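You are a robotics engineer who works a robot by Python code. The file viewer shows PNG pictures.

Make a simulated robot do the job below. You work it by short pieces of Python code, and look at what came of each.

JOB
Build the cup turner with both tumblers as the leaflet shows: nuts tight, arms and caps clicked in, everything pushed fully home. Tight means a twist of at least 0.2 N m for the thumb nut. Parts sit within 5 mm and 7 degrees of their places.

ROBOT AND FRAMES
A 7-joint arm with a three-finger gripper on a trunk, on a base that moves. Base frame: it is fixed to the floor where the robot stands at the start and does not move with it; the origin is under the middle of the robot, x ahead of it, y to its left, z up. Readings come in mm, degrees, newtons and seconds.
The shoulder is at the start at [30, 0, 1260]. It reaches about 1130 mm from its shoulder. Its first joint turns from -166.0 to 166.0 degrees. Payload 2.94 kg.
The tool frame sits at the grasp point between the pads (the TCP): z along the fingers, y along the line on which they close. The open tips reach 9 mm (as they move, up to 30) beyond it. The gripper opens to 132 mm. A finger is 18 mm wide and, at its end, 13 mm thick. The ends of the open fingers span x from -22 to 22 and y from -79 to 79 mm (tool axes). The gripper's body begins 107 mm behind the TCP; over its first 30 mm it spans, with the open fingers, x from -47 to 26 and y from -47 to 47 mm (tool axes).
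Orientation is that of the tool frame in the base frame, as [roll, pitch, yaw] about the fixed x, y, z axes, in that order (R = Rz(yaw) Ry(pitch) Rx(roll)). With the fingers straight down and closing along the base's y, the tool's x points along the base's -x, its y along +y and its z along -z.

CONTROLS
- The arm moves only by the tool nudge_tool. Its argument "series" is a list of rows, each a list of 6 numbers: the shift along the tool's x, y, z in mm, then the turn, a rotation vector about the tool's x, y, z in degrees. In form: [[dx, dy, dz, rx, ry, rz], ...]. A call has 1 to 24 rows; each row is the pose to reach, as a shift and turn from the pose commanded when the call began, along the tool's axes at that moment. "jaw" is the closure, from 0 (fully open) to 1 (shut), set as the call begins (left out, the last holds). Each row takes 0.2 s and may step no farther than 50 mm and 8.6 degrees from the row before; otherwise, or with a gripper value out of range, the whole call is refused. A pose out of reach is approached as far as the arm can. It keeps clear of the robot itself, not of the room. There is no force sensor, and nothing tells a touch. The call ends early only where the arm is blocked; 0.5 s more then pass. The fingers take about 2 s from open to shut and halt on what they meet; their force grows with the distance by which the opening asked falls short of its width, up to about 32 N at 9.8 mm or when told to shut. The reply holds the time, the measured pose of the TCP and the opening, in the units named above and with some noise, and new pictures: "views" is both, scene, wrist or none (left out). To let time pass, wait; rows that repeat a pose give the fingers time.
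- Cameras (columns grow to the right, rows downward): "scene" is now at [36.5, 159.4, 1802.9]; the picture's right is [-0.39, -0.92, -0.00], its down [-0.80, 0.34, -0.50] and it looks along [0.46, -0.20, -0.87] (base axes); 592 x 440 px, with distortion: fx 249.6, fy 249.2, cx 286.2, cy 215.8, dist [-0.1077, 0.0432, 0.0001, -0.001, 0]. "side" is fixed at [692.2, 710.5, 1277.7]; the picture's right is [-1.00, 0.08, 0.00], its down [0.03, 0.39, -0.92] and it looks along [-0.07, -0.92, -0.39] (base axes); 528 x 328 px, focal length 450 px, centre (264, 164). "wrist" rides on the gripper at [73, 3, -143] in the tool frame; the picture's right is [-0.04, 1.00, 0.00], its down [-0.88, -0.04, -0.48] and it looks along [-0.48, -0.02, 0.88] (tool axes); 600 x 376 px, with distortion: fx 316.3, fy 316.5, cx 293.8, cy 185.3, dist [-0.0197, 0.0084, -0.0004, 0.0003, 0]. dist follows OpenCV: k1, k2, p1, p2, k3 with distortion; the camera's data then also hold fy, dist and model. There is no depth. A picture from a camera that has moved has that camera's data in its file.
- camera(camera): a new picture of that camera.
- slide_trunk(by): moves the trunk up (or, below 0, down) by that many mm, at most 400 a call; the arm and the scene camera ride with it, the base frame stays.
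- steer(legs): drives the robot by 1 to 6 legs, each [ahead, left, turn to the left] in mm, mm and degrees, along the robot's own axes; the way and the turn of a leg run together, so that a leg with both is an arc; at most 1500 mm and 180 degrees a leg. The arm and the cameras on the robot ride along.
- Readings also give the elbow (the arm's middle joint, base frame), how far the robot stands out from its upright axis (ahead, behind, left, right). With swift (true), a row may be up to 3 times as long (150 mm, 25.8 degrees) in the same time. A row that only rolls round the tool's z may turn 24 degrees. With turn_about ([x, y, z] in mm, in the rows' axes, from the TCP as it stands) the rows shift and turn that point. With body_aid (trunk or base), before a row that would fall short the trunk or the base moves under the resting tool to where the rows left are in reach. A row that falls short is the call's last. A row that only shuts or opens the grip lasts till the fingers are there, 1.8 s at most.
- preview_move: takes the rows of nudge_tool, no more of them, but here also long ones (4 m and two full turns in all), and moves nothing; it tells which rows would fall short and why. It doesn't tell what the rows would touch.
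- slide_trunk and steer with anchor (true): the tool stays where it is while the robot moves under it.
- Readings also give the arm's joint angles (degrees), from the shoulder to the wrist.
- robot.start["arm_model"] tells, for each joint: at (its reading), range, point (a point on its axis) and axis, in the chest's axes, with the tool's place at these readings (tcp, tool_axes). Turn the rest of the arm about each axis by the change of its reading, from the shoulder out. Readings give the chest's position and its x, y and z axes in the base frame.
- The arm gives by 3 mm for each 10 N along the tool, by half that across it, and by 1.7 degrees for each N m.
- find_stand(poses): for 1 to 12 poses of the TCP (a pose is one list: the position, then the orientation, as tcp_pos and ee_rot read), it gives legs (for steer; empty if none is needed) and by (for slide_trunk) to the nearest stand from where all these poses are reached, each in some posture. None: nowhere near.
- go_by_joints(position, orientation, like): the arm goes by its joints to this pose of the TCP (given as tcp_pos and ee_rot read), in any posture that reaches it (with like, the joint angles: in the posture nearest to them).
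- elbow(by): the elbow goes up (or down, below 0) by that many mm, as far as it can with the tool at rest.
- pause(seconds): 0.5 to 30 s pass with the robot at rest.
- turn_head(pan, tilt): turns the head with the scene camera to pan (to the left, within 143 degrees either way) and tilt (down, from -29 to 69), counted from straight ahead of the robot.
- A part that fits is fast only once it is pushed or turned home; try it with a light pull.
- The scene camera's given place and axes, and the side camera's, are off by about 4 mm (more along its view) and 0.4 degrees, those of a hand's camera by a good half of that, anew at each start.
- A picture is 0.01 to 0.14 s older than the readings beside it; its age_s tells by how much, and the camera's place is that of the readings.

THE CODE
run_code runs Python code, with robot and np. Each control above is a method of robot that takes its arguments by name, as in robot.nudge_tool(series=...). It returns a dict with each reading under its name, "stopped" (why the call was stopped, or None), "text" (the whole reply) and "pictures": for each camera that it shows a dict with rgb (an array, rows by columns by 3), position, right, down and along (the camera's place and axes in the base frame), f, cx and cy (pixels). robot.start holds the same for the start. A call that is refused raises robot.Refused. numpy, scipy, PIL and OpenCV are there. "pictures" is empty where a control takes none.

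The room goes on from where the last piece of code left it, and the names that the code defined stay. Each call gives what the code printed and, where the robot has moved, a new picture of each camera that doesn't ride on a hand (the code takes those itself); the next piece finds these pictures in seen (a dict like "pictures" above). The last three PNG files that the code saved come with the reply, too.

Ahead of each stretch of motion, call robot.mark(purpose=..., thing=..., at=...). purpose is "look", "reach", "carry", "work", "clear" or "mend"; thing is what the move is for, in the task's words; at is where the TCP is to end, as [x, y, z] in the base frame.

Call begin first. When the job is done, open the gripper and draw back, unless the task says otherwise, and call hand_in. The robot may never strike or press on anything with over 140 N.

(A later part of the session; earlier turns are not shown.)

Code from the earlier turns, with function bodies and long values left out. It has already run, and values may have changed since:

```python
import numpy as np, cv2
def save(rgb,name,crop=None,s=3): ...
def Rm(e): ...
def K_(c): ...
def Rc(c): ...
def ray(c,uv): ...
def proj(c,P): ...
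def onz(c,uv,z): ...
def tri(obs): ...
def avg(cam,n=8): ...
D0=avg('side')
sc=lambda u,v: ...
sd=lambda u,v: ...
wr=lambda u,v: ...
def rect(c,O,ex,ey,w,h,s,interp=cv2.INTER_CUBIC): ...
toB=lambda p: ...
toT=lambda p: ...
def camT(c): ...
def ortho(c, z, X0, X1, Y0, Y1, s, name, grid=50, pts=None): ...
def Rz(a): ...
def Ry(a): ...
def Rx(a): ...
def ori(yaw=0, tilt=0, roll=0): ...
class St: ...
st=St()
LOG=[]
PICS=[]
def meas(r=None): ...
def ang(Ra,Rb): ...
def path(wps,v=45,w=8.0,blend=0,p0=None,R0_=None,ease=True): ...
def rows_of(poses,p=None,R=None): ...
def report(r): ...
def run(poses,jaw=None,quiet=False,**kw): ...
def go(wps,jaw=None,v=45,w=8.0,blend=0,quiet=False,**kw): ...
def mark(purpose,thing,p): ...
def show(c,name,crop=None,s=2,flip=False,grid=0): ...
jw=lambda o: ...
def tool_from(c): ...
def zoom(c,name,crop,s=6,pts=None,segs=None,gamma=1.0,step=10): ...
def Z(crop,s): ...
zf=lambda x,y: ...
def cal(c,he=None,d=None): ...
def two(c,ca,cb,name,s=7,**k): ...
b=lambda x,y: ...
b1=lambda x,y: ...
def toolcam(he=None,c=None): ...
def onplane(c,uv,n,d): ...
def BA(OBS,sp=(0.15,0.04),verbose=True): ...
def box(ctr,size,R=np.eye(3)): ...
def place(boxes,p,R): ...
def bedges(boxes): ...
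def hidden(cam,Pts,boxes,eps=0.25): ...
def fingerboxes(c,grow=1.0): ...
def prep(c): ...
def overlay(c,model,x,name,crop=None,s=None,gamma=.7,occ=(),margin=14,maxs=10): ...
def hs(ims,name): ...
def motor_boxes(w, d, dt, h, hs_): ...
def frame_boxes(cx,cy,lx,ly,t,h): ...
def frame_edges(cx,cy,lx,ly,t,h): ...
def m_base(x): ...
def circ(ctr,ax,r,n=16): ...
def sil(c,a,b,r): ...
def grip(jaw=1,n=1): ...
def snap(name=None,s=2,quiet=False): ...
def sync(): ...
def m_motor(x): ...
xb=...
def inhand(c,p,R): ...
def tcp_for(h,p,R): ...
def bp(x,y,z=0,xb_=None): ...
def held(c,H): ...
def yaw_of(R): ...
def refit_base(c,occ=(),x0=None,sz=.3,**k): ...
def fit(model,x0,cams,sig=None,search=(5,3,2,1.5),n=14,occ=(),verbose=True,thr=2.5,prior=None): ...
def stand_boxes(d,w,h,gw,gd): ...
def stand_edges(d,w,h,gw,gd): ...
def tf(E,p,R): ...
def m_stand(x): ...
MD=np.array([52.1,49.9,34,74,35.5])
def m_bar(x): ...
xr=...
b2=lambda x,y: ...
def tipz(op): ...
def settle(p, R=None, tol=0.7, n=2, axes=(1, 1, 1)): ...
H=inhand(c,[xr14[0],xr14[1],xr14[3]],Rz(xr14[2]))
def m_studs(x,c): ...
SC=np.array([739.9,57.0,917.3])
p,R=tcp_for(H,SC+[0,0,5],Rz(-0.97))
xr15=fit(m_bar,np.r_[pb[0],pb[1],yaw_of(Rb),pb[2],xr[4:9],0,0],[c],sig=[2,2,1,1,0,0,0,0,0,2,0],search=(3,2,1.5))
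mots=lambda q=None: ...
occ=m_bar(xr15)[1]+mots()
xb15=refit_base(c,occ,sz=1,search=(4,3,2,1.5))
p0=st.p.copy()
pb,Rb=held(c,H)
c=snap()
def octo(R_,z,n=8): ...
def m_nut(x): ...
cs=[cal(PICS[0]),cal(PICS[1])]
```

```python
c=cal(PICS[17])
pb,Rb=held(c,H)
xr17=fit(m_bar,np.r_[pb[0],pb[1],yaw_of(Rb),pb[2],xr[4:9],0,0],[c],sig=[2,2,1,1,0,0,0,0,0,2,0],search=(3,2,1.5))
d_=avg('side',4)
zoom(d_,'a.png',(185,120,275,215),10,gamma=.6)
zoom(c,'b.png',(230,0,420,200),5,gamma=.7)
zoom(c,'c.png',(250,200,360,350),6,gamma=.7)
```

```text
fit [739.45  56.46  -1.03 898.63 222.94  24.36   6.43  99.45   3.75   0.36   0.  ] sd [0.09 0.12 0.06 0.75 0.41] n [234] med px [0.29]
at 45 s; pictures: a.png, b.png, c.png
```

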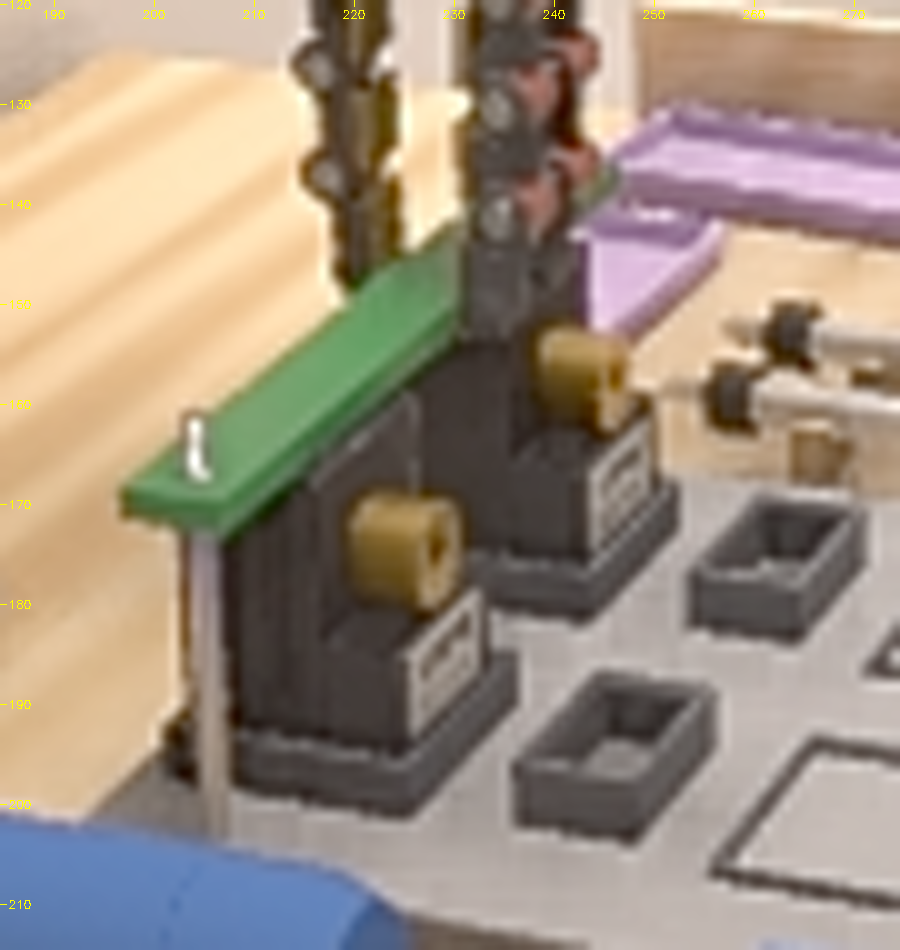

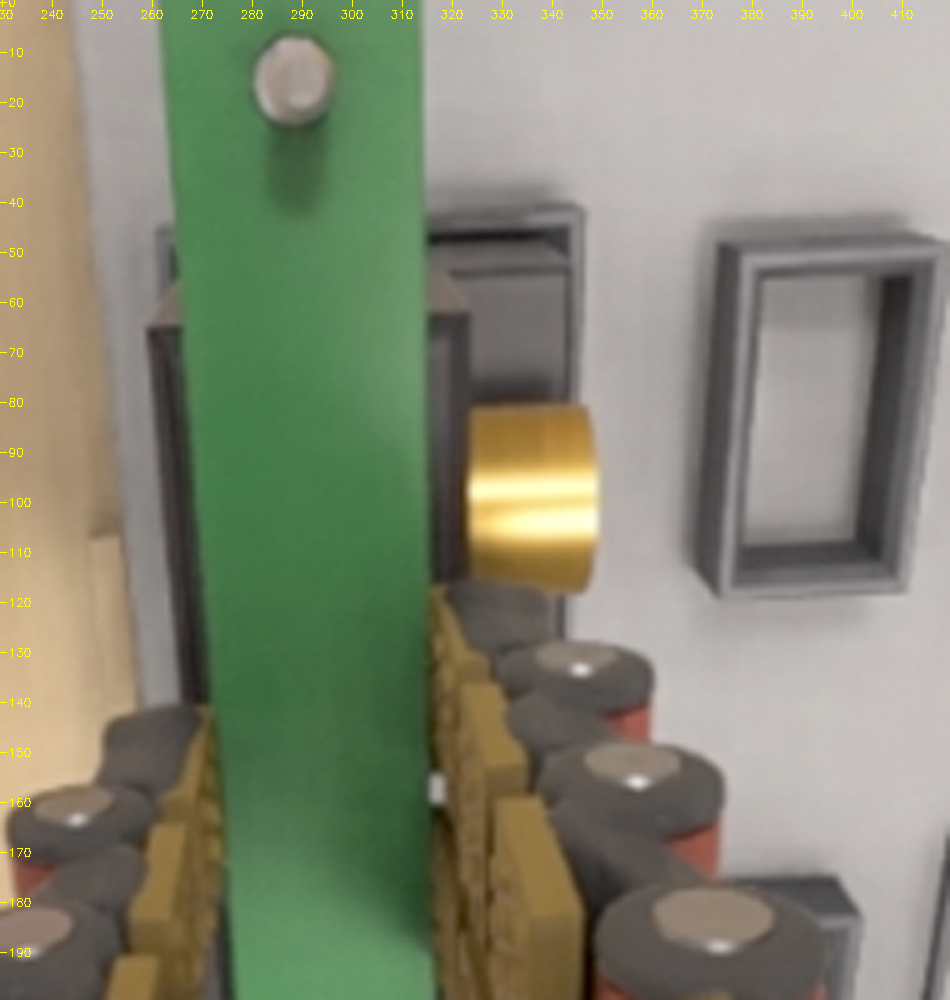

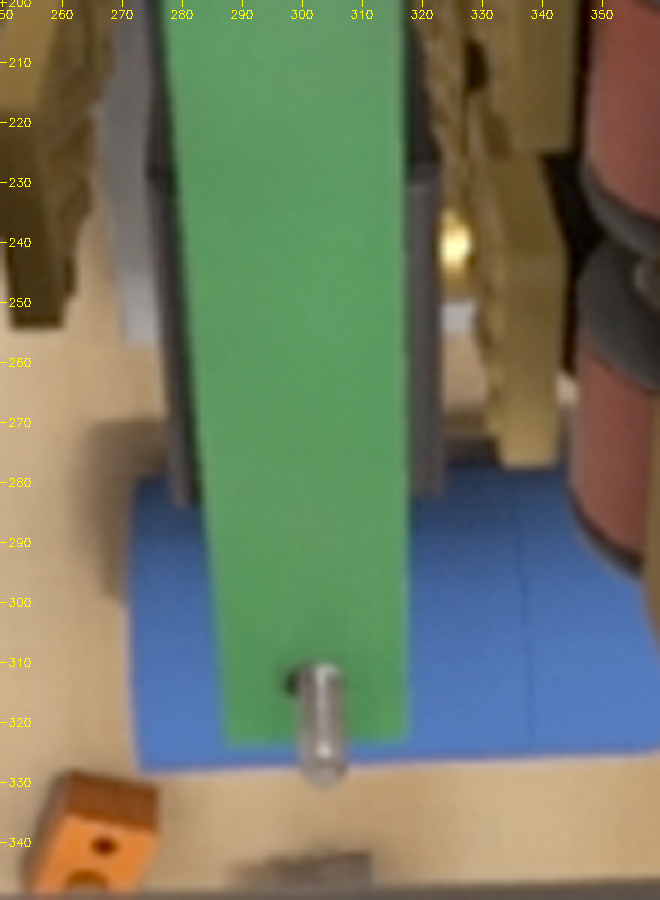

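```python
occ=m_bar(xr17)[1]
for s in(-1,1):
    q=bp(0,s*52)
    x=fit(m_motor,np.r_[q[0],q[1],-1,q[2],MD],[c],sig=[1,1,1,1,0,0,0,4,3],search=(3,2,1.5),occ=occ+m_base(xb)[1]); print('top',x[3]+x[7])
xb17=refit_base(c,occ+mots(),sz=3,search=(3,2,1.5))
print('far stud top',onplane(c,Z((250,200),6)(323,772),[0,1,0],156.1))
print(onplane(c,Z((250,200),6)(430,495),[0,1,0],bp(0,52+25)[1]))
```

```text
fit [730.36   5.4   -1.18 821.93  52.1   49.9   34.    73.88  41.97] sd [0.1  0.13 0.37 0.91 1.26 1.36] n [97] med px [0.17]
top 895.8123892146693
fit [731.92 109.11  -1.32 821.34  52.1   49.9   34.    76.18  35.5 ] sd [0.17 0.9  0.47 0.97 1.46 3.  ] n [31] med px [0.25]
top 897.5114286981743
fit [730.65  56.41  -1.33 818.72  52.    58.55  60.01  13.59 -65.1   28.    47.9   15.05   3.19] sd [0.2  0.19 0.18 0.75] n [194] med px [0.45]
far stud top [740.36 156.1  919.12]
[725.25 133.69 897.14]
at 45 s; pictures: none, as the robot has not moved
```

```python
mark('clear','clamp bar',st.p+[0,0,40])
go([(st.p+[0,0,6],None)],jaw=jw(39),v=3,quiet=True)
sync()
mark('reach','thumb nut',[638.4,-204.3,839])
go([(st.p+[0,0,35],None),([680,-110,955],ori(20)),([638.4,-204.3,915],ori(-25)),([638.4,-204.3,868],None,30)],v=45)
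c=snap('c.png')
xnut=fit(m_nut,[638.4,-204.3,19.5,809,25,12,3],[c,cal(PICS[1])],sig=[5,5,20,1,3,3,1],search=(4,3,2,1.5))
overlay(c,m_nut,xnut,'a.png')
```

```text
t=50.1 tcp [ 640.43 -199.23  869.4 ] err [2.03 5.07 1.4 ] rot err [0.0, -0.0, -0.2] open 39.0 j [42.5, 41.7, 29.5, 74.3, 0.2, 34.2, 5.8] 
pic 18 cam-reading [ 0.09 -1.77 -0.98]
fit [ 638.41 -204.32   13.66  810.98   26.28   11.03    3.32] sd [0.19 0.16 1.06 0.61 0.16 0.62 0.15] n [316, 327] med px [0.4, 0.46]
at 50 s; pictures: scene, side, c.png, a.png
```

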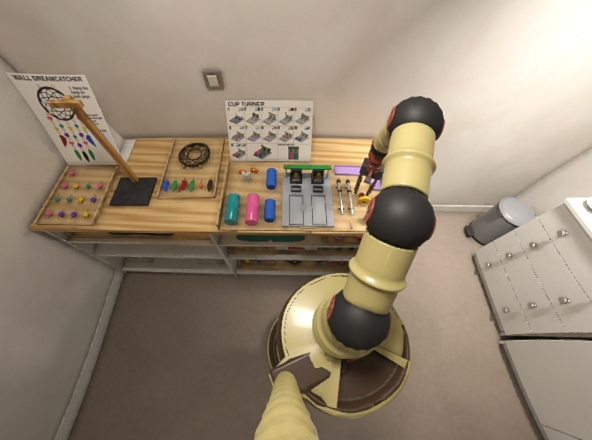

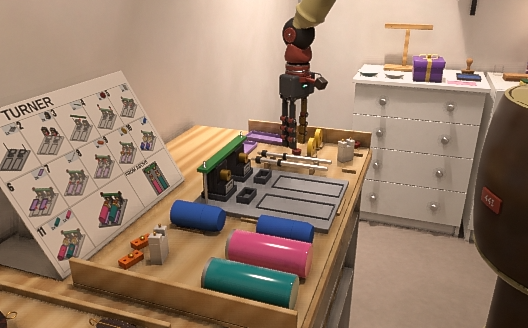

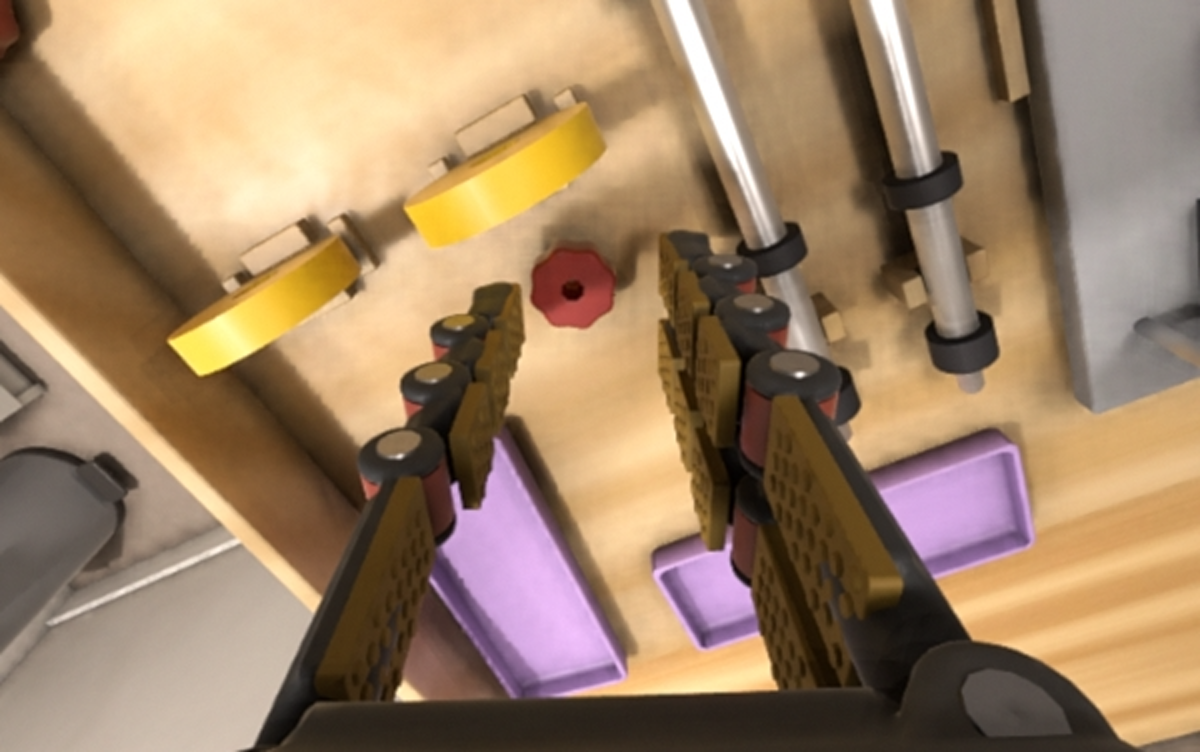

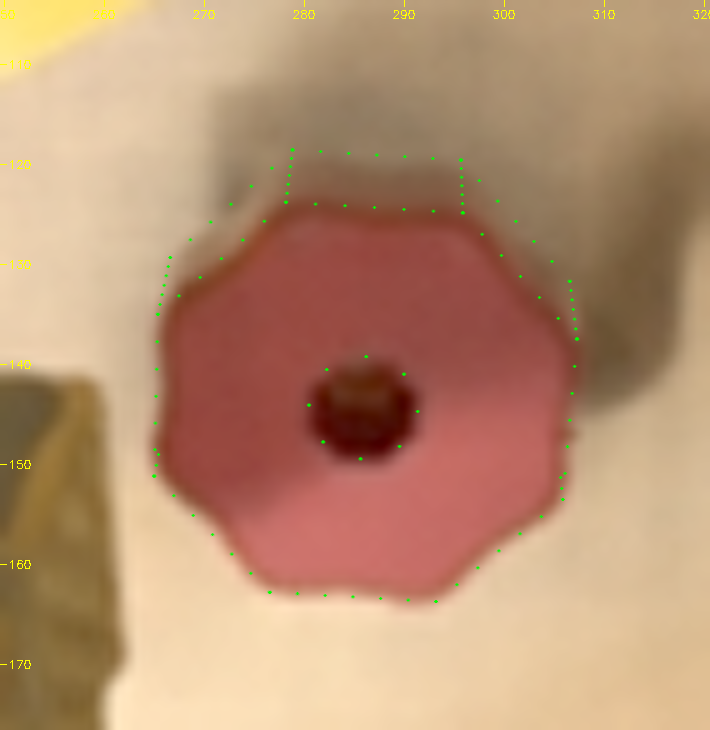

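```python
hs([zoom(D0,None,(284,140,310,164),24,gamma=.7),zoom(D0,None,(343,132,369,156),24,gamma=.7)],'a.png')
zoom(c,'b.png',(335,150,520,215),7,gamma=.6)
def m_nut_top(x):
    p=np.array([x[0],x[1],x[3]]);R=Rz(x[2]);af,r=x[4:6];Rr=af/2/np.cos(np.pi/8)
    b_=octo(Rr,0);E=[(b_[i],b_[i+1]) for i in range(8) if True]+circ([0,0,0],[0,0,1],r,8)
    return tf(E,p,R),[]
xt=fit(m_nut_top,[638.4,-204.3,13.7,822,26,3.3],[c,cal(PICS[1]),cal(PICS[0])],sig=[5,5,20,3,3,1],search=(2,1.5))
```

```text
fit [ 638.2  -204.11   12.39  822.42   26.39    3.23] sd [0.18 0.13 1.5  0.44 0.15 0.16] n [220, 223, 213] med px [0.28, 0.45, 0.27]
at 50 s; pictures: a.png, b.png
```

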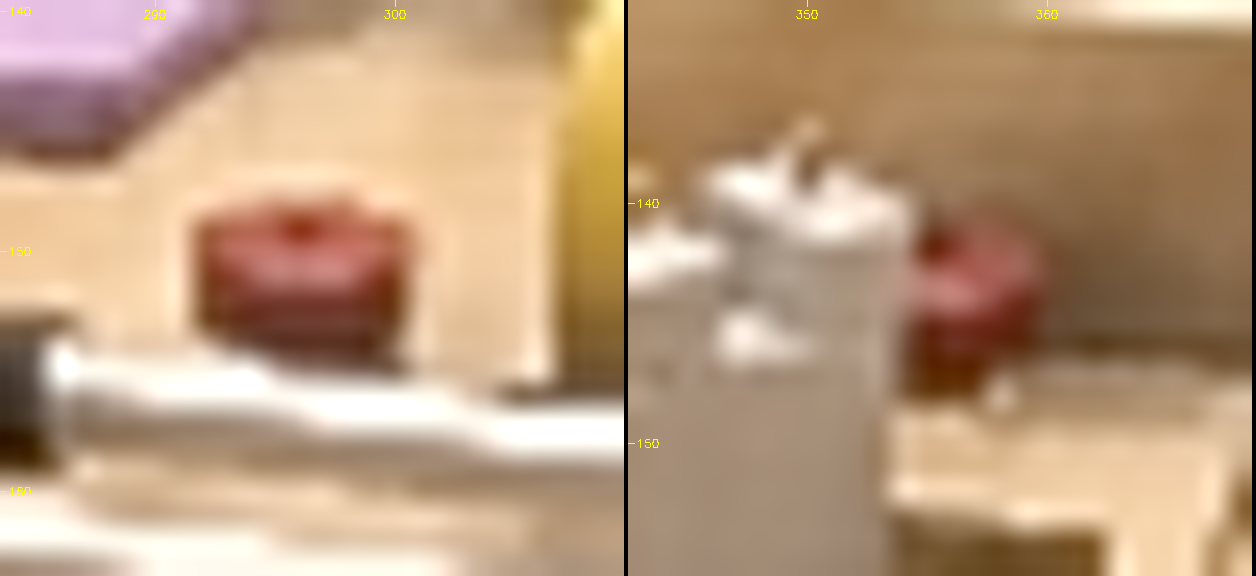

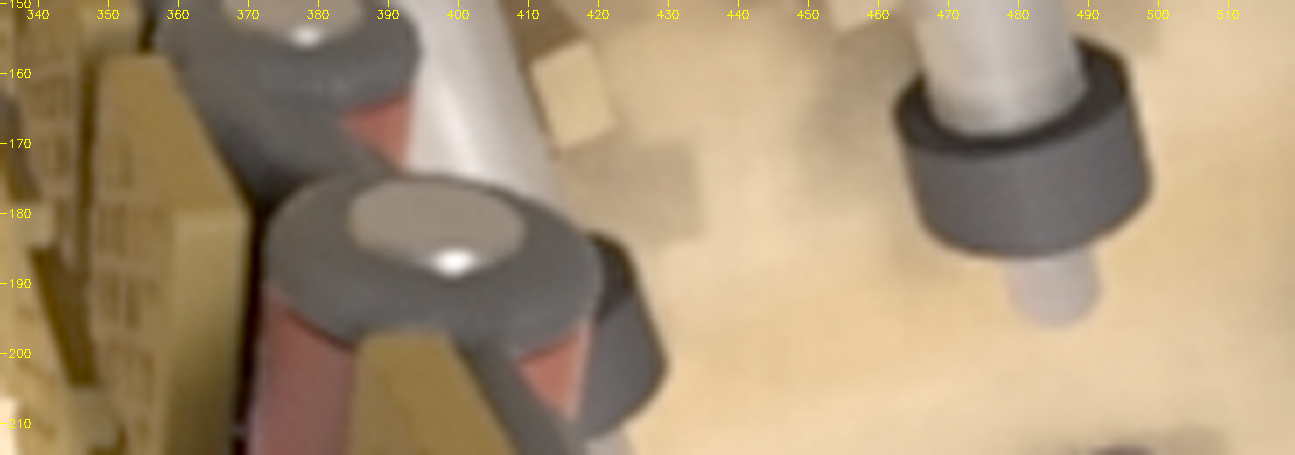

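```python
sync()
g=np.array([638.3,-204.2,842.0])
go([(g+[0,0,14],ori(-32),12),(g,None,12)])
settle(g,tol=1.0,n=1)
grip(jw(12))
c=snap()
xt2=fit(m_nut_top,xt,[c],sig=[5,5,20,1,0,0],search=(4,3,2,1.5))
overlay(c,m_nut_top,xt2,'a.png',margin=30)
H=inhand(c,[xt2[0],xt2[1],xt2[3]],Rz(xt2[2])); print(H[0])
```

```text
t=51.2 tcp [ 637.45 -206.72  840.8 ] err [-0.85 -2.52 -1.2 ] rot err [0.11, 0.17, 0.3] open 39.0 j [43.2, 44.7, 29.9, 72.5, 0.3, 32.8, 11.6] 
t=51.7 tcp [ 639.93 -203.36  841.5 ] err [ 0.78 -1.68 -1.7 ] rot err [0.05, 0.08, 0.3] open 39.0 j [42.9, 44.7, 29.9, 72.5, 0.2, 32.8, 11.9] 
t=52.6 tcp [ 638.06 -203.84  843.4 ] err [-1.08 -2.16  0.2 ] rot err [0.16, 0.25, 0.3] open 26.6 j [42.9, 44.6, 29.9, 72.6, 0.2, 32.9, 11.9] 
pic 19 cam-reading [ 0.02 -0.89 -1.57]
fit [ 639.17 -203.68   11.23  823.26   26.39    3.23] sd [0.28 0.2  1.85 0.68] n [201] med px [0.27]
[-0.96  0.71 20.14]
at 53 s; pictures: scene, side, a.png
```

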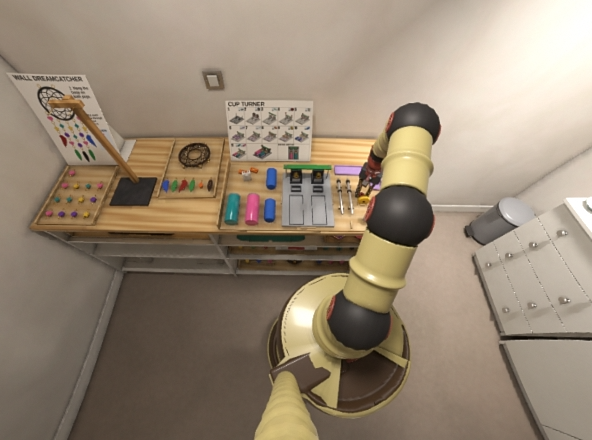

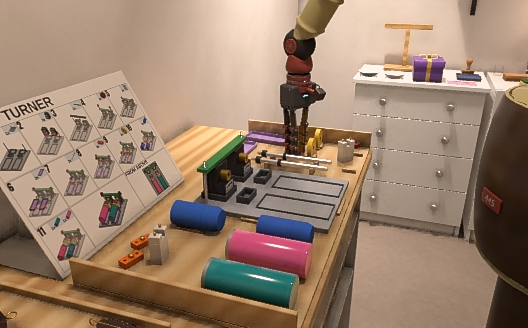

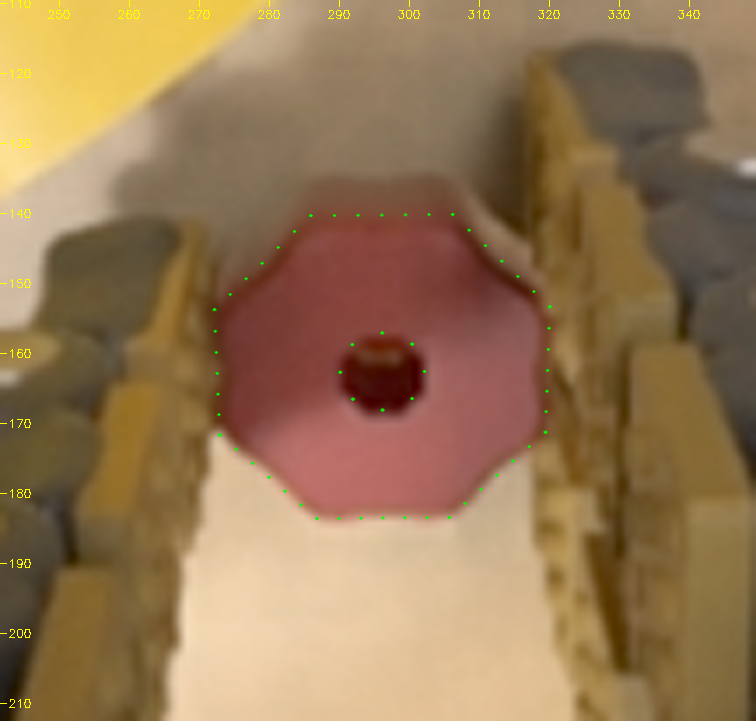

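```python
SR=np.array([738.2,-42.1,917.3]); SL=np.array([741.6,156.1,917.3])
def nutpose(S,yaw,ztop):
    R=ori(yaw); return np.array([S[0],S[1],ztop])-R@H[0],R
def spin_path(wps,v=45,w=8.0):
    return path(wps,v,w)
p,R=nutpose(SR,158,968)
mark('carry','thumb nut',nutpose(SR,158,927)[0])
sync()
poses=path([(st.p+[0,0,20],None,15),([642,-200,915],None),([680,-140,985],ori(60)),(p+[0,0,8],ori(140)),(p,R)],v=45)
print(len(poses),robot.preview_move(series=rows_of(poses[:24]))['text'])
run(poses)
c=snap('c.png')
print(st.last['text'])
zoom(c,'a.png',(240,80,360,200),8,gamma=.7,pts=[SR])
```

```text
29 every row is in reach
t=59.5 tcp [740.19 -43.03 985.2 ] err [ 0.83 -1.23 -2.94] rot err [-0.22, -0.02, -0.1] open 26.6 j [27.7, 40.9, 22.2, 67.1, -0.2, 49.5, -162.2] 
pic 20 cam-reading [-2.11  3.64 -0.6 ]
time: 59.5
tcp_pos: [662.8, -332.3, 985.2]
ee_rot: [179.8, -0.1, -45.4]
opening: 26.6
joint angles: [27.7, 40.9, 22.2, 67.1, -0.2, 49.5, -162.2]
elbow: [353.4, -170.5, 1496.6]
joints allow a turn about the tool's z of: [330.0, -10.0]
trunk travel left (down, up): [-324.0, 216.0]
robot x, y, heading: [-2.9, 2.5, 0.2]
stands out: [735.0, 270.0, 270.0, 410.0]
chest position: [7.1, -1.7, 1259.3]
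chest axes: [[1.0, 0.0, -0.0057], [0.0, 1.0, 0.0018], [0.0057, -0.0018, 1.0]]
head pan, tilt: [-23.2, 60.0]
at 60 s; pictures: scene, side, c.png, a.png
```

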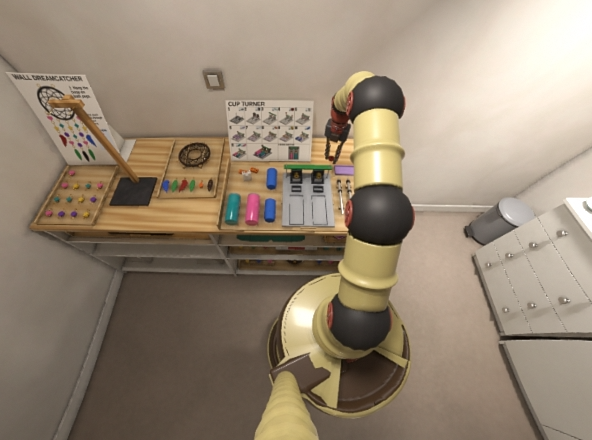

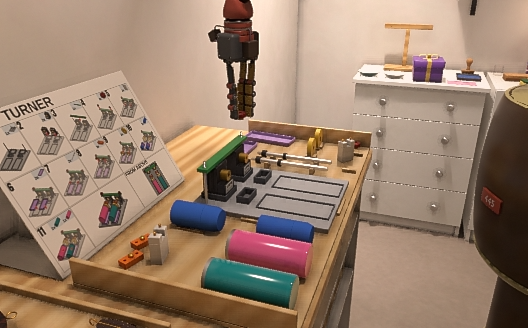

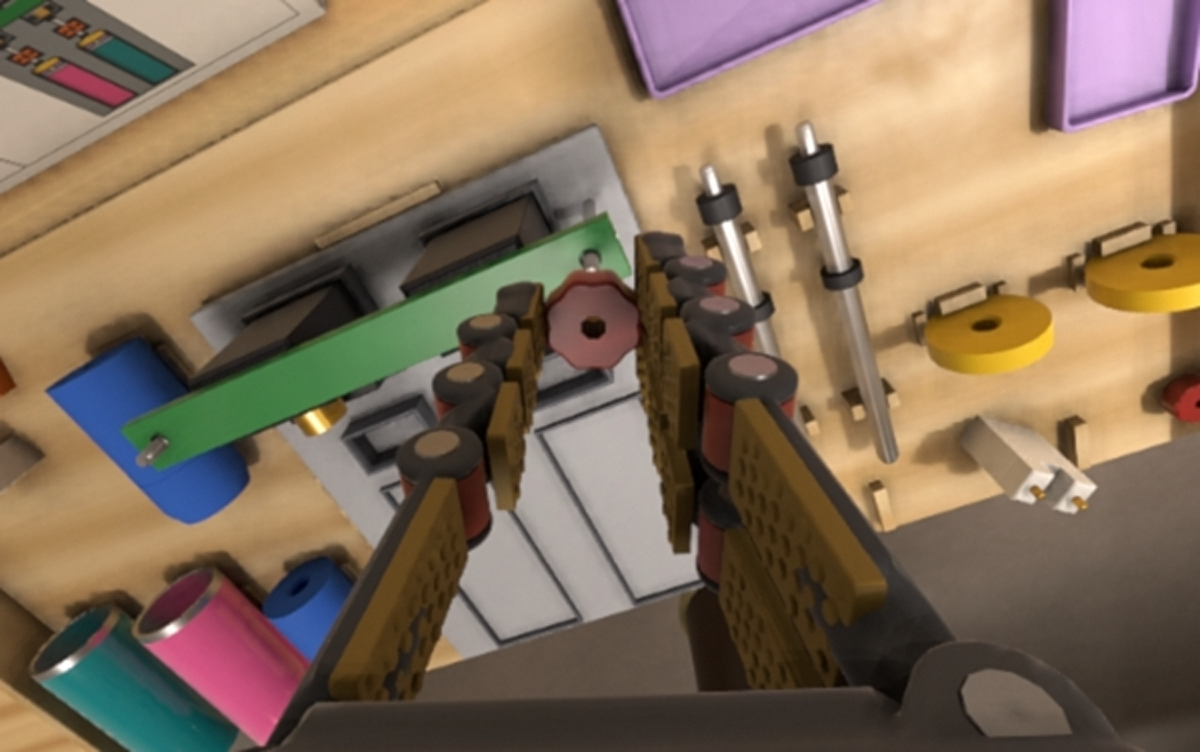

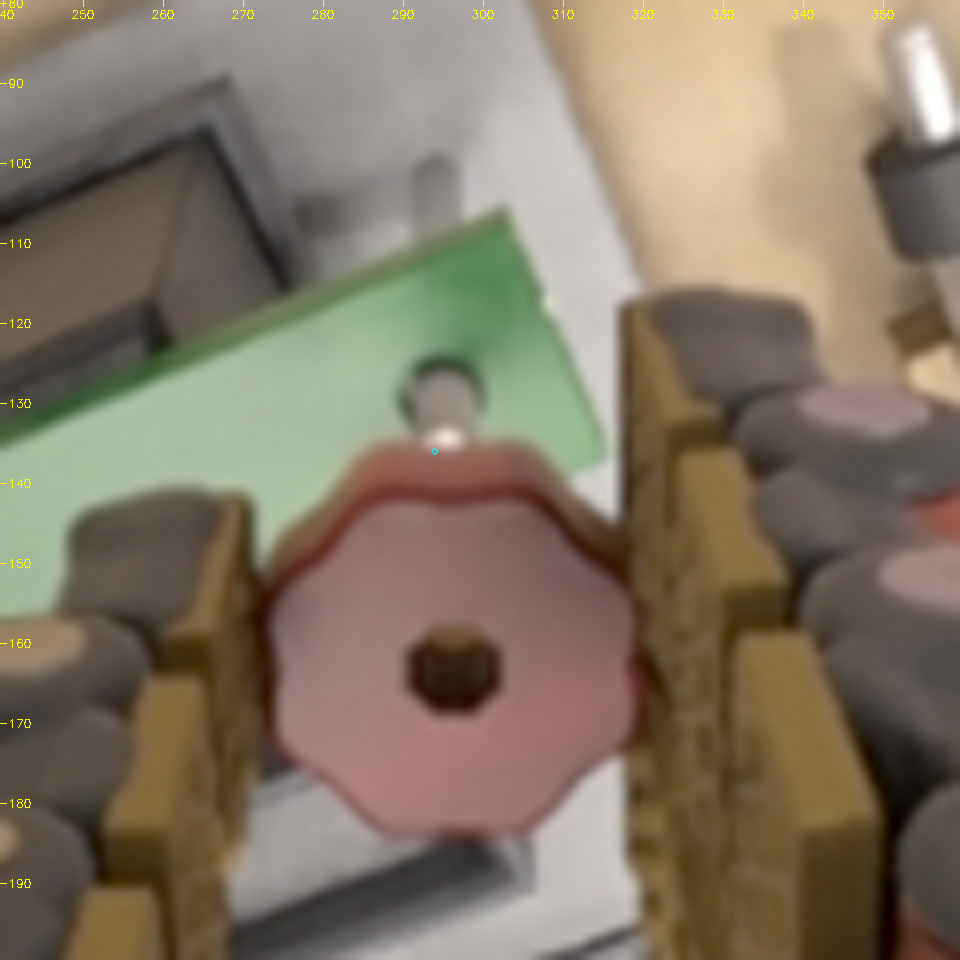

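```python
zz=Z((240,80),8)
xr20=fit(m_bar,np.r_[739.9,57,-1,897.5,xr[4:9],0,0],[c],sig=[2,2,1,3,0,0,0,0,0,1,0],search=(3,2,1.5),occ=[box(held(c,H)[0]-[0,0,4],[28,28,9])])
print('stud at plate',onz(c,zz(436,176),821),'at bar',onz(c,zz(443,396),xr20[3]+6.4))
pn,Rn=held(c,H)
def nut_in_hand(c,x0=None):
    pn,Rn=held(c,H)
    x=fit(m_nut_top,[pn[0],pn[1],yaw_of(Rn),pn[2],26.4,3.2],[c],sig=[3,3,20,0.7,0,0],search=(3,2,1.5))
    h=inhand(c,[x[0],x[1],x[3]],Rz(x[2])); print('in hand',h[0],'yaw',yaw_of(h[1])); return h,x
H,x=nut_in_hand(c)
print('hole',onplane(toolcam(),zz(453,669),[0,0,1],H[0][2]))
occ=m_bar(xr20)[1]+mots()
xb20=refit_base(c,occ,sz=1,search=(3,2,1.5)); print(bp(8.2,-99.1,0,xb20))
```

```text
fit [740.16  56.43  -1.06 897.98 222.94  24.36   6.43  99.45   3.75   0.02   0.  ] sd [0.38 0.25 0.2  1.33 0.62] n [241] med px [0.59]
stud at plate [738.22 -43.3  821.  ] at bar [738.43 -43.21 904.38]
fit [ 737.76  -43.19 -162.22  964.12   26.4     3.2 ] sd [0.29 0.18 1.71 0.64] n [190] med px [0.45]
in hand [-2.23  0.98 21.08] yaw 140.12413974689613
hole [-1.74  0.72 21.08]
fit [731.29  58.28  -0.99 819.12  52.    58.55  60.01  13.59 -65.1   28.    47.9   15.05   3.19] sd [0.18 0.3  0.11 0.51] n [188] med px [0.3]
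[737.78 -40.94 819.12]
at 60 s; pictures: none, as the robot has not moved
```

```python
H=(np.array([-1.6,0.8,20.5]),H[1])
S=np.array([738.3,-43.0])
sync()
p,R=nutpose(S,158,934.5)
go([(p,R)],v=15)
settle(p,tol=0.6,n=2,axes=(1,1,0))
go([(st.p+[0,0,-9],None)],v=3)
c=snap(); H2,x=nut_in_hand(c)
zoom(c,'a.png',(240,90,360,210),7,gamma=.7)
```

```text
t=60.6 tcp [740.15 -42.18 955.2 ] err [0.06 0.68 0.2 ] rot err [-0.22, -0.02, -0.1] open 26.6 j [27.7, 43.1, 22.9, 66.3, -0.2, 47.3, -162.1] 
t=61.0 tcp [741.21 -43.14 955.6 ] err [1.19 0.4  0.6 ] rot err [-0.22, -0.02, -0.1] open 26.6 j [27.8, 43.2, 22.9, 66.2, -0.2, 47.4, -162.3] 
t=61.5 tcp [738.93 -43.14 955.  ] err [0.03 0.12 0.  ] rot err [-0.26, -0.11, -0.1] open 26.6 j [27.8, 42.9, 23.1, 66.5, -0.2, 47.1, -162.2] 
t=62.5 tcp [739.96 -42.26 946.8 ] err [1.07 1.   0.8 ] rot err [-0.09, 0.04, -0.1] open 26.6 j [27.8, 43.7, 23.2, 66.2, -0.1, 46.7, -162.3] 
pic 21 cam-reading [-1.4   1.14  0.19]
fit [ 737.15  -42.41 -158.85  925.48   26.4     3.2 ] sd [0.26 0.18 1.93 0.64] n [170] med px [0.46]
in hand [-2.55  1.17 21.32] yaw 136.74567579721403
at 62 s; pictures: scene, side, a.png
```

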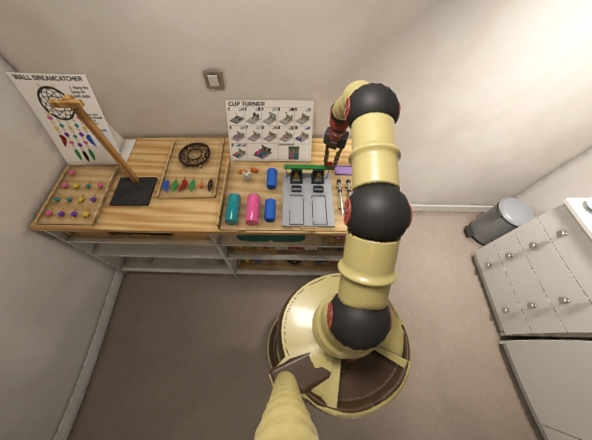

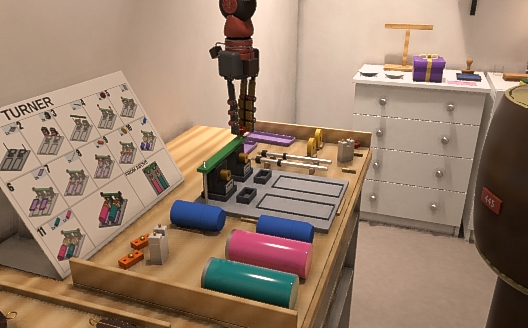

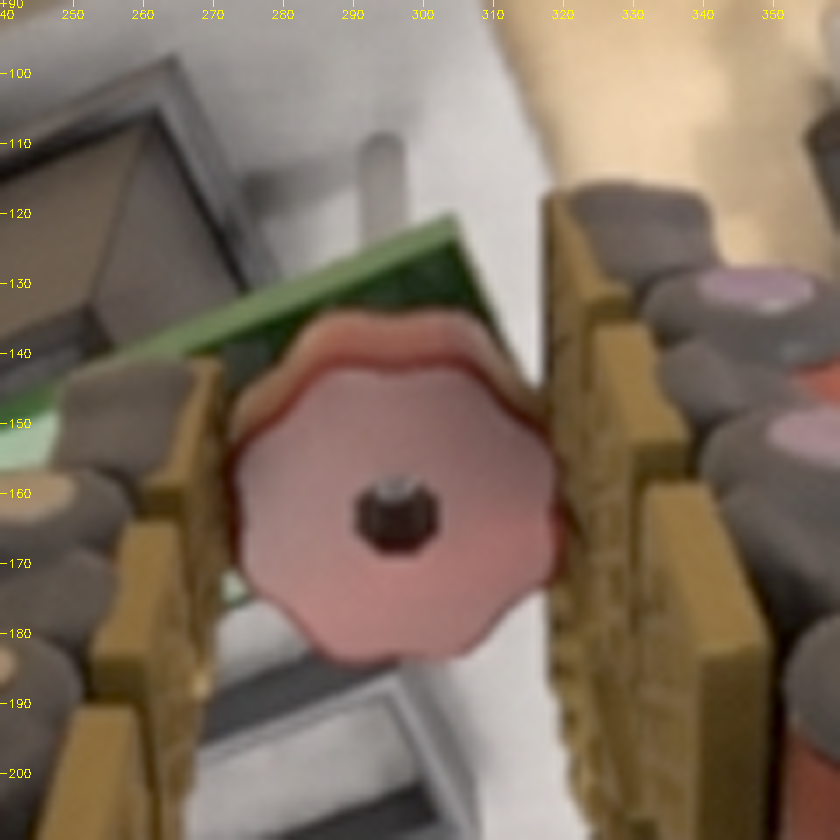

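```python
mark('work','thumb nut',[738.3,-43,938])
go([(st.p+[0,0,-3],None)],v=3)
class N: pass
N.axis=st.p+st.R@H[0]   # commanded nut centre
def screw(deg,dz,step=22,jaw=None,quiet=False):
    # roll about the tool's z (clockwise from above for deg>0) about the nut's axis
    n=int(np.ceil(abs(deg)/step)); assert n<=24 and abs(deg)<=178
    piv=np.array([H[0][0],H[0][1],0.])
    rows=[[0,0,-dz*(i+1)/n,0,0,deg*(i+1)/n] for i in range(n)]
    a=dict(series=rows,turn_about=[float(v) for v in piv])
    if jaw is not None: a['jaw']=jaw
    r=robot.nudge_tool(**a); st.last=r
    c0=st.p+st.R@(piv+[0,0,-dz]); st.R=st.R@Rz(deg); st.p=c0-st.R@piv
    LOG.append((st.p,st.R,{k:v for k,v in r.items() if k!='pictures'}))
    if not quiet or r['stopped']: report(r)
    return r
r=screw(90,0,step=15)
c=snap(); H2,x=nut_in_hand(c)
zoom(c,'a.png',(240,90,360,210),7,gamma=.7)
```

```text
t=62.9 tcp [738.12 -43.05 945.3 ] err [-0.77  0.21  2.3 ] rot err [-0.13, -0.06, -0.1] open 26.6 j [27.8, 43.7, 23.3, 66.2, 0.0, 46.4, -162.4] 
t=64.5 tcp [738.86 -44.26 944.9 ] err [1.61 0.93 1.9 ] rot err [0.02, -0.22, 0.1] open 26.6 j [28.0, 43.5, 23.6, 66.2, 0.2, 46.2, -72.9] 
pic 22 cam-reading [ 0.13  1.93 -1.13]
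fit [738.5  -42.89 111.66 924.3   26.4    3.2 ] sd [0.15 0.26 1.98 0.57] n [181] med px [0.3]
in hand [-1.1   0.92 20.6 ] yaw 136.43618454994953
at 65 s; pictures: scene, side, a.png
```

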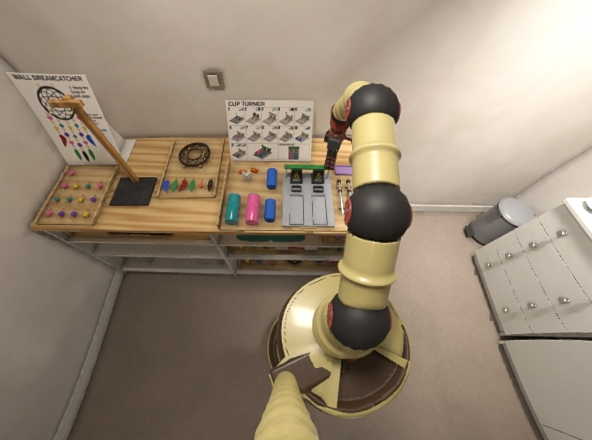

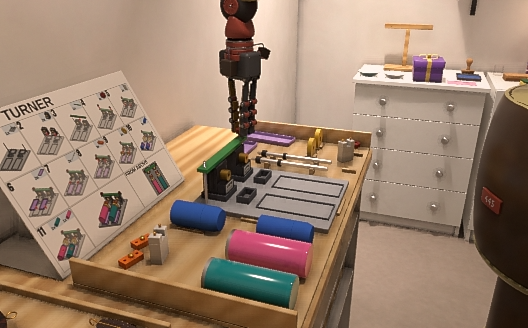

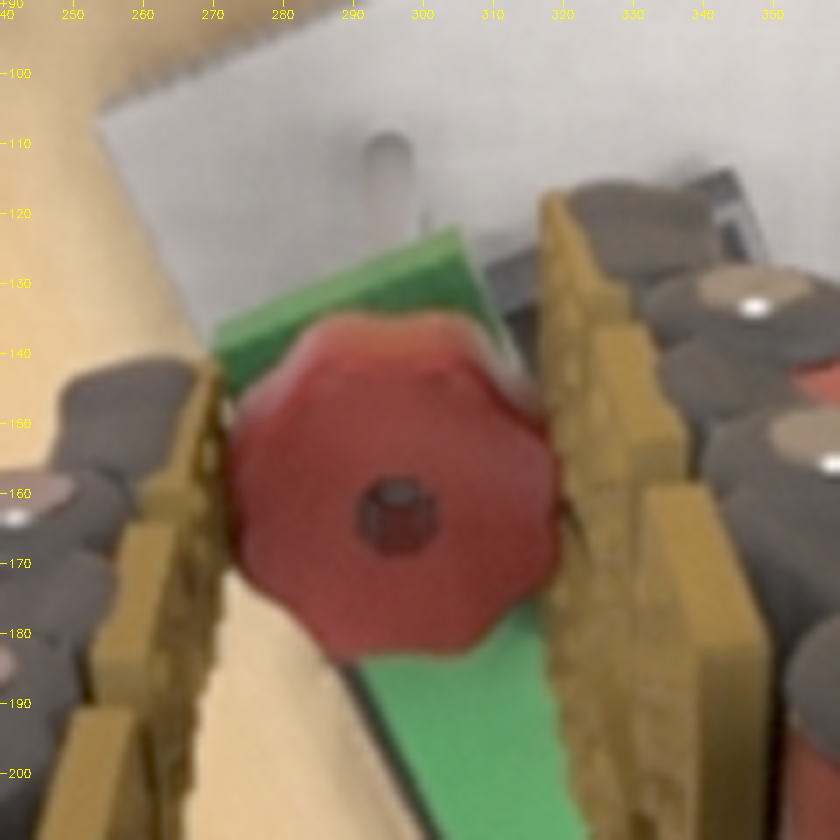

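```python
H=(np.array([-1.2,0.8,20.5]),H2[1])
for i in range(2):
    r=screw(119,0.8,step=20)
    c=snap(quiet=True); H2,x=nut_in_hand(c)
zoom(c,'a.png',(240,90,360,210),7,gamma=.7)
```

```text
t=66.1 tcp [735.62 -42.28 944.8 ] err [0.03 1.06 1.  ] rot err [-0.16, -0.13, 0.3] open 26.6 j [27.8, 42.9, 24.2, 66.5, -0.2, 45.9, 46.5] 
fit [736.96 -42.6   -7.44 924.62  26.4    3.2 ] sd [0.2  0.29 1.97 0.62] n [182] med px [0.41]
in hand [-1.03  0.84 20.18] yaw 136.74054573727128
t=67.8 tcp [737.72 -43.12 944.3 ] err [-0.29 -0.34 -0.3 ] rot err [0.0, 0.0, -0.2] open 26.6 j [27.9, 43.1, 24.3, 65.9, 0.2, 46.3, 165.6] 
fit [ 736.94  -43.94 -126.81  924.09   26.4     3.2 ] sd [0.27 0.13 1.72 0.56] n [194] med px [0.47]
in hand [-0.91  0.68 20.21] yaw 136.6120200756865
at 68 s; pictures: scene, side, a.png
```

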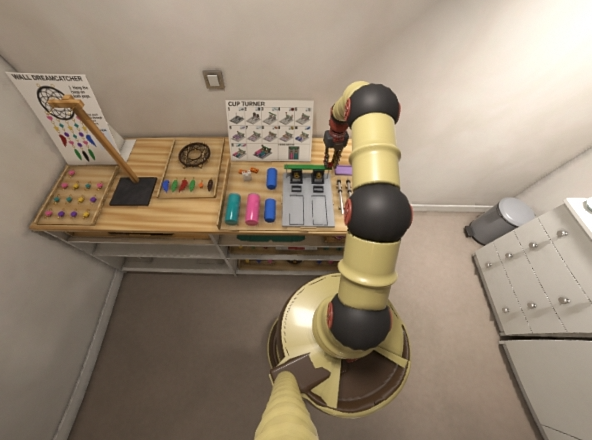

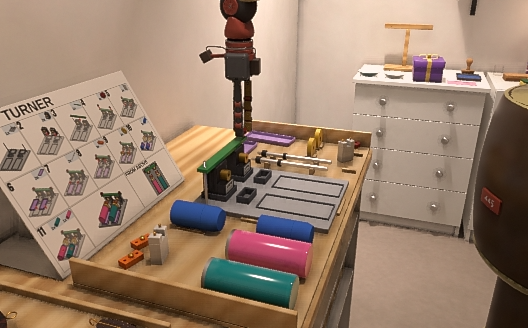

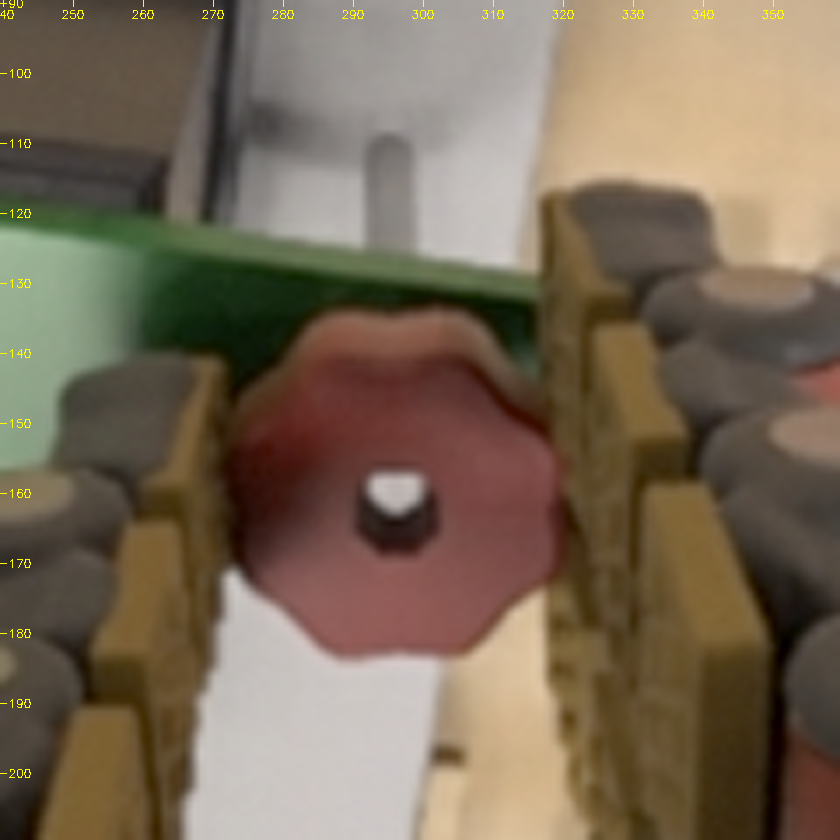

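```python
d_=avg('side',4)
zoom(d_,'a.png',(220,112,265,157),18,gamma=.55)
hs([zoom(PICS[i],None,(284,150,308,174),14,gamma=.7) for i in (21,22,23,24)],'b.png')
print(H2)
```

```text
(array([-0.91,  0.68, 20.21]), array([[-0.73,  0.69,  0.  ],
       [ 0.69,  0.73, -0.  ],
       [-0.  , -0.  , -1.  ]]))
at 68 s; pictures: a.png, b.png
```

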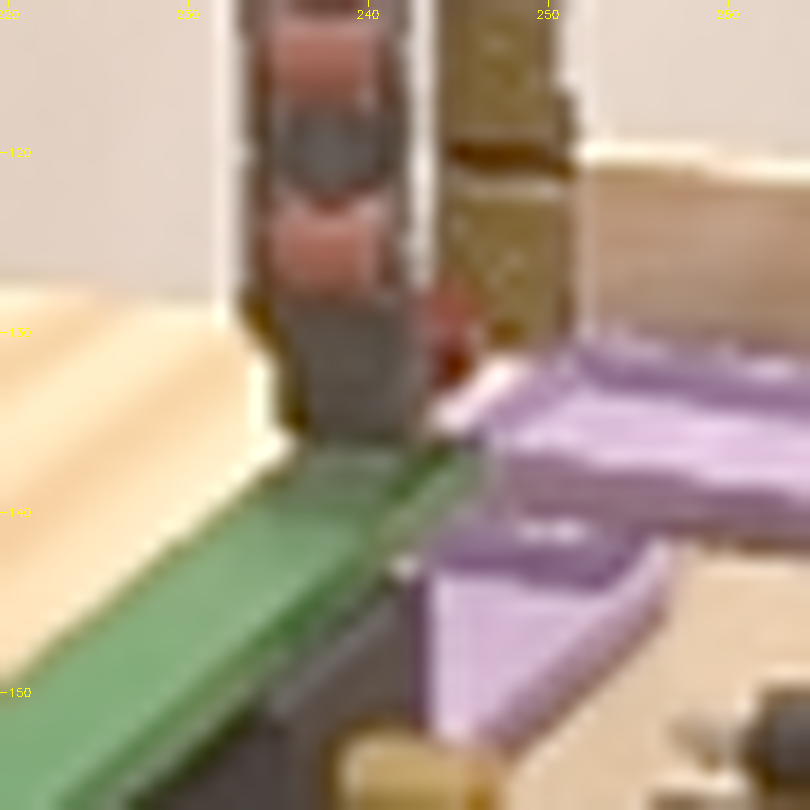

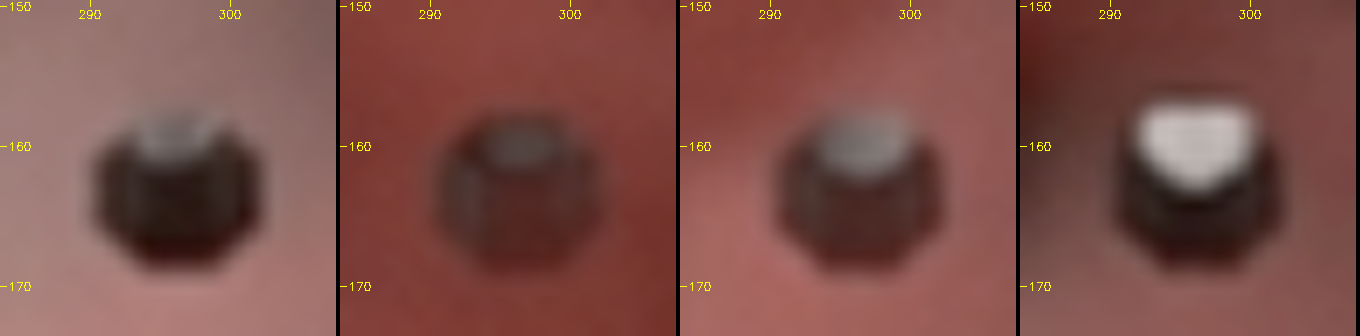

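```python
def screw(deg,dz,step=23,jaw=None,quiet=False,shift=(0,0)):
    # roll about the tool's z (clockwise from above for deg>0) about the nut's axis; dz>0 sinks
    n=int(np.ceil(abs(deg)/step)); assert n<=24
    piv=np.array([H[0][0],H[0][1],0.]); sh=st.R.T@np.array([shift[0],shift[1],-dz])
    rows=[[float(v) for v in list(sh*(i+1)/n)+[0,0,deg*(i+1)/n]] for i in range(n)]
    a=dict(series=rows,turn_about=[float(v) for v in piv])
    if jaw is not None: a['jaw']=jaw
    r=robot.nudge_tool(**a); st.last=r
    c0=st.p+st.R@(piv+sh); st.R=st.R@Rz(deg); st.p=c0-st.R@piv
    LOG.append((st.p,st.R,{k:v for k,v in r.items() if k!='pictures'}))
    if not quiet or r['stopped']: report(r)
    return r
def nutview(c,s=5): return zoom(c,None,(262,125,332,195),s,gamma=.7)
grip(jw(37))
H=(np.array([0,0.7,20.5]),H2[1])
cen=st.p+st.R@H[0]; print(cen)
screw(-315,0.5,shift=np.array([737.8,-43.2])-cen[:2])
c=snap(quiet=True); ims=[nutview(c)]; H2,x=nut_in_hand(c)
grip(jw(21.5))
for i in range(3):
    screw(105,0.65)
    c=snap(quiet=True); H2,x=nut_in_hand(c); ims.append(nutview(c))
hs(ims,'a.png')
```

```text
t=68.7 tcp [737.77 -42.98 946.6 ] err [-0.23 -0.21  2.  ] rot err [0.08, 0.12, -0.2] open 37.1 j [27.9, 43.2, 24.2, 65.7, 0.3, 46.7, 165.3] 
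[738.13 -43.47 924.1 ]
t=72.3 tcp [739.19 -42.48 946.5 ] err [0.99 0.14 2.4 ] rot err [0.06, 0.08, 0.0] open 36.3 j [27.8, 44.3, 22.1, 66.8, 0.2, 46.6, -149.6] 
fit [ 738.31  -43.93 -171.78  925.82   26.4     3.2 ] sd [0.21 0.16 1.37 0.53] n [217] med px [0.48]
in hand [ 0.15  1.69 20.68] yaw 136.78095935996419
t=73.2 tcp [738.16 -42.38 946.9 ] err [-0.04  0.25  2.8 ] rot err [0.06, 0.08, 0.0] open 26.9 j [27.8, 44.3, 22.1, 66.9, 0.2, 46.6, -149.7] 
t=74.7 tcp [737.97 -44.97 945.4 ] err [-0.28 -1.23  1.95] rot err [-0.26, 0.31, -0.1] open 26.9 j [27.8, 44.1, 22.5, 66.7, -0.2, 46.6, -44.2] 
fit [737.45 -44.26  82.76 924.1   26.4    3.2 ] sd [0.22 0.18 1.69 0.57] n [179] med px [0.3]
in hand [-0.21  0.88 21.3 ] yaw 137.137113033402
t=76.0 tcp [736.81 -44.05 945.7 ] err [-0.35 -0.55  2.9 ] rot err [-0.08, 0.18, -0.1] open 26.9 j [27.8, 43.9, 22.9, 66.4, -0.1, 46.6, 60.7] 
fit [737.46 -43.81 -21.39 925.08  26.4    3.2 ] sd [0.15 0.32 1.99 0.62] n [174] med px [0.41]
in hand [-0.05  0.76 20.62] yaw 136.2872436176078
t=77.4 tcp [737.23 -43.76 944.6 ] err [-0.45 -1.25  2.45] rot err [0.0, 0.0, -0.3] open 26.9 j [27.7, 43.7, 23.3, 66.2, 0.0, 46.4, 165.9] 
fit [ 737.18  -44.68 -126.45  923.59   26.4     3.2 ] sd [0.26 0.14 1.59 0.56] n [191] med px [0.38]
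in hand [-0.21  0.89 21.01] yaw 136.14595161451132
at 77 s; pictures: scene, side, a.png
```

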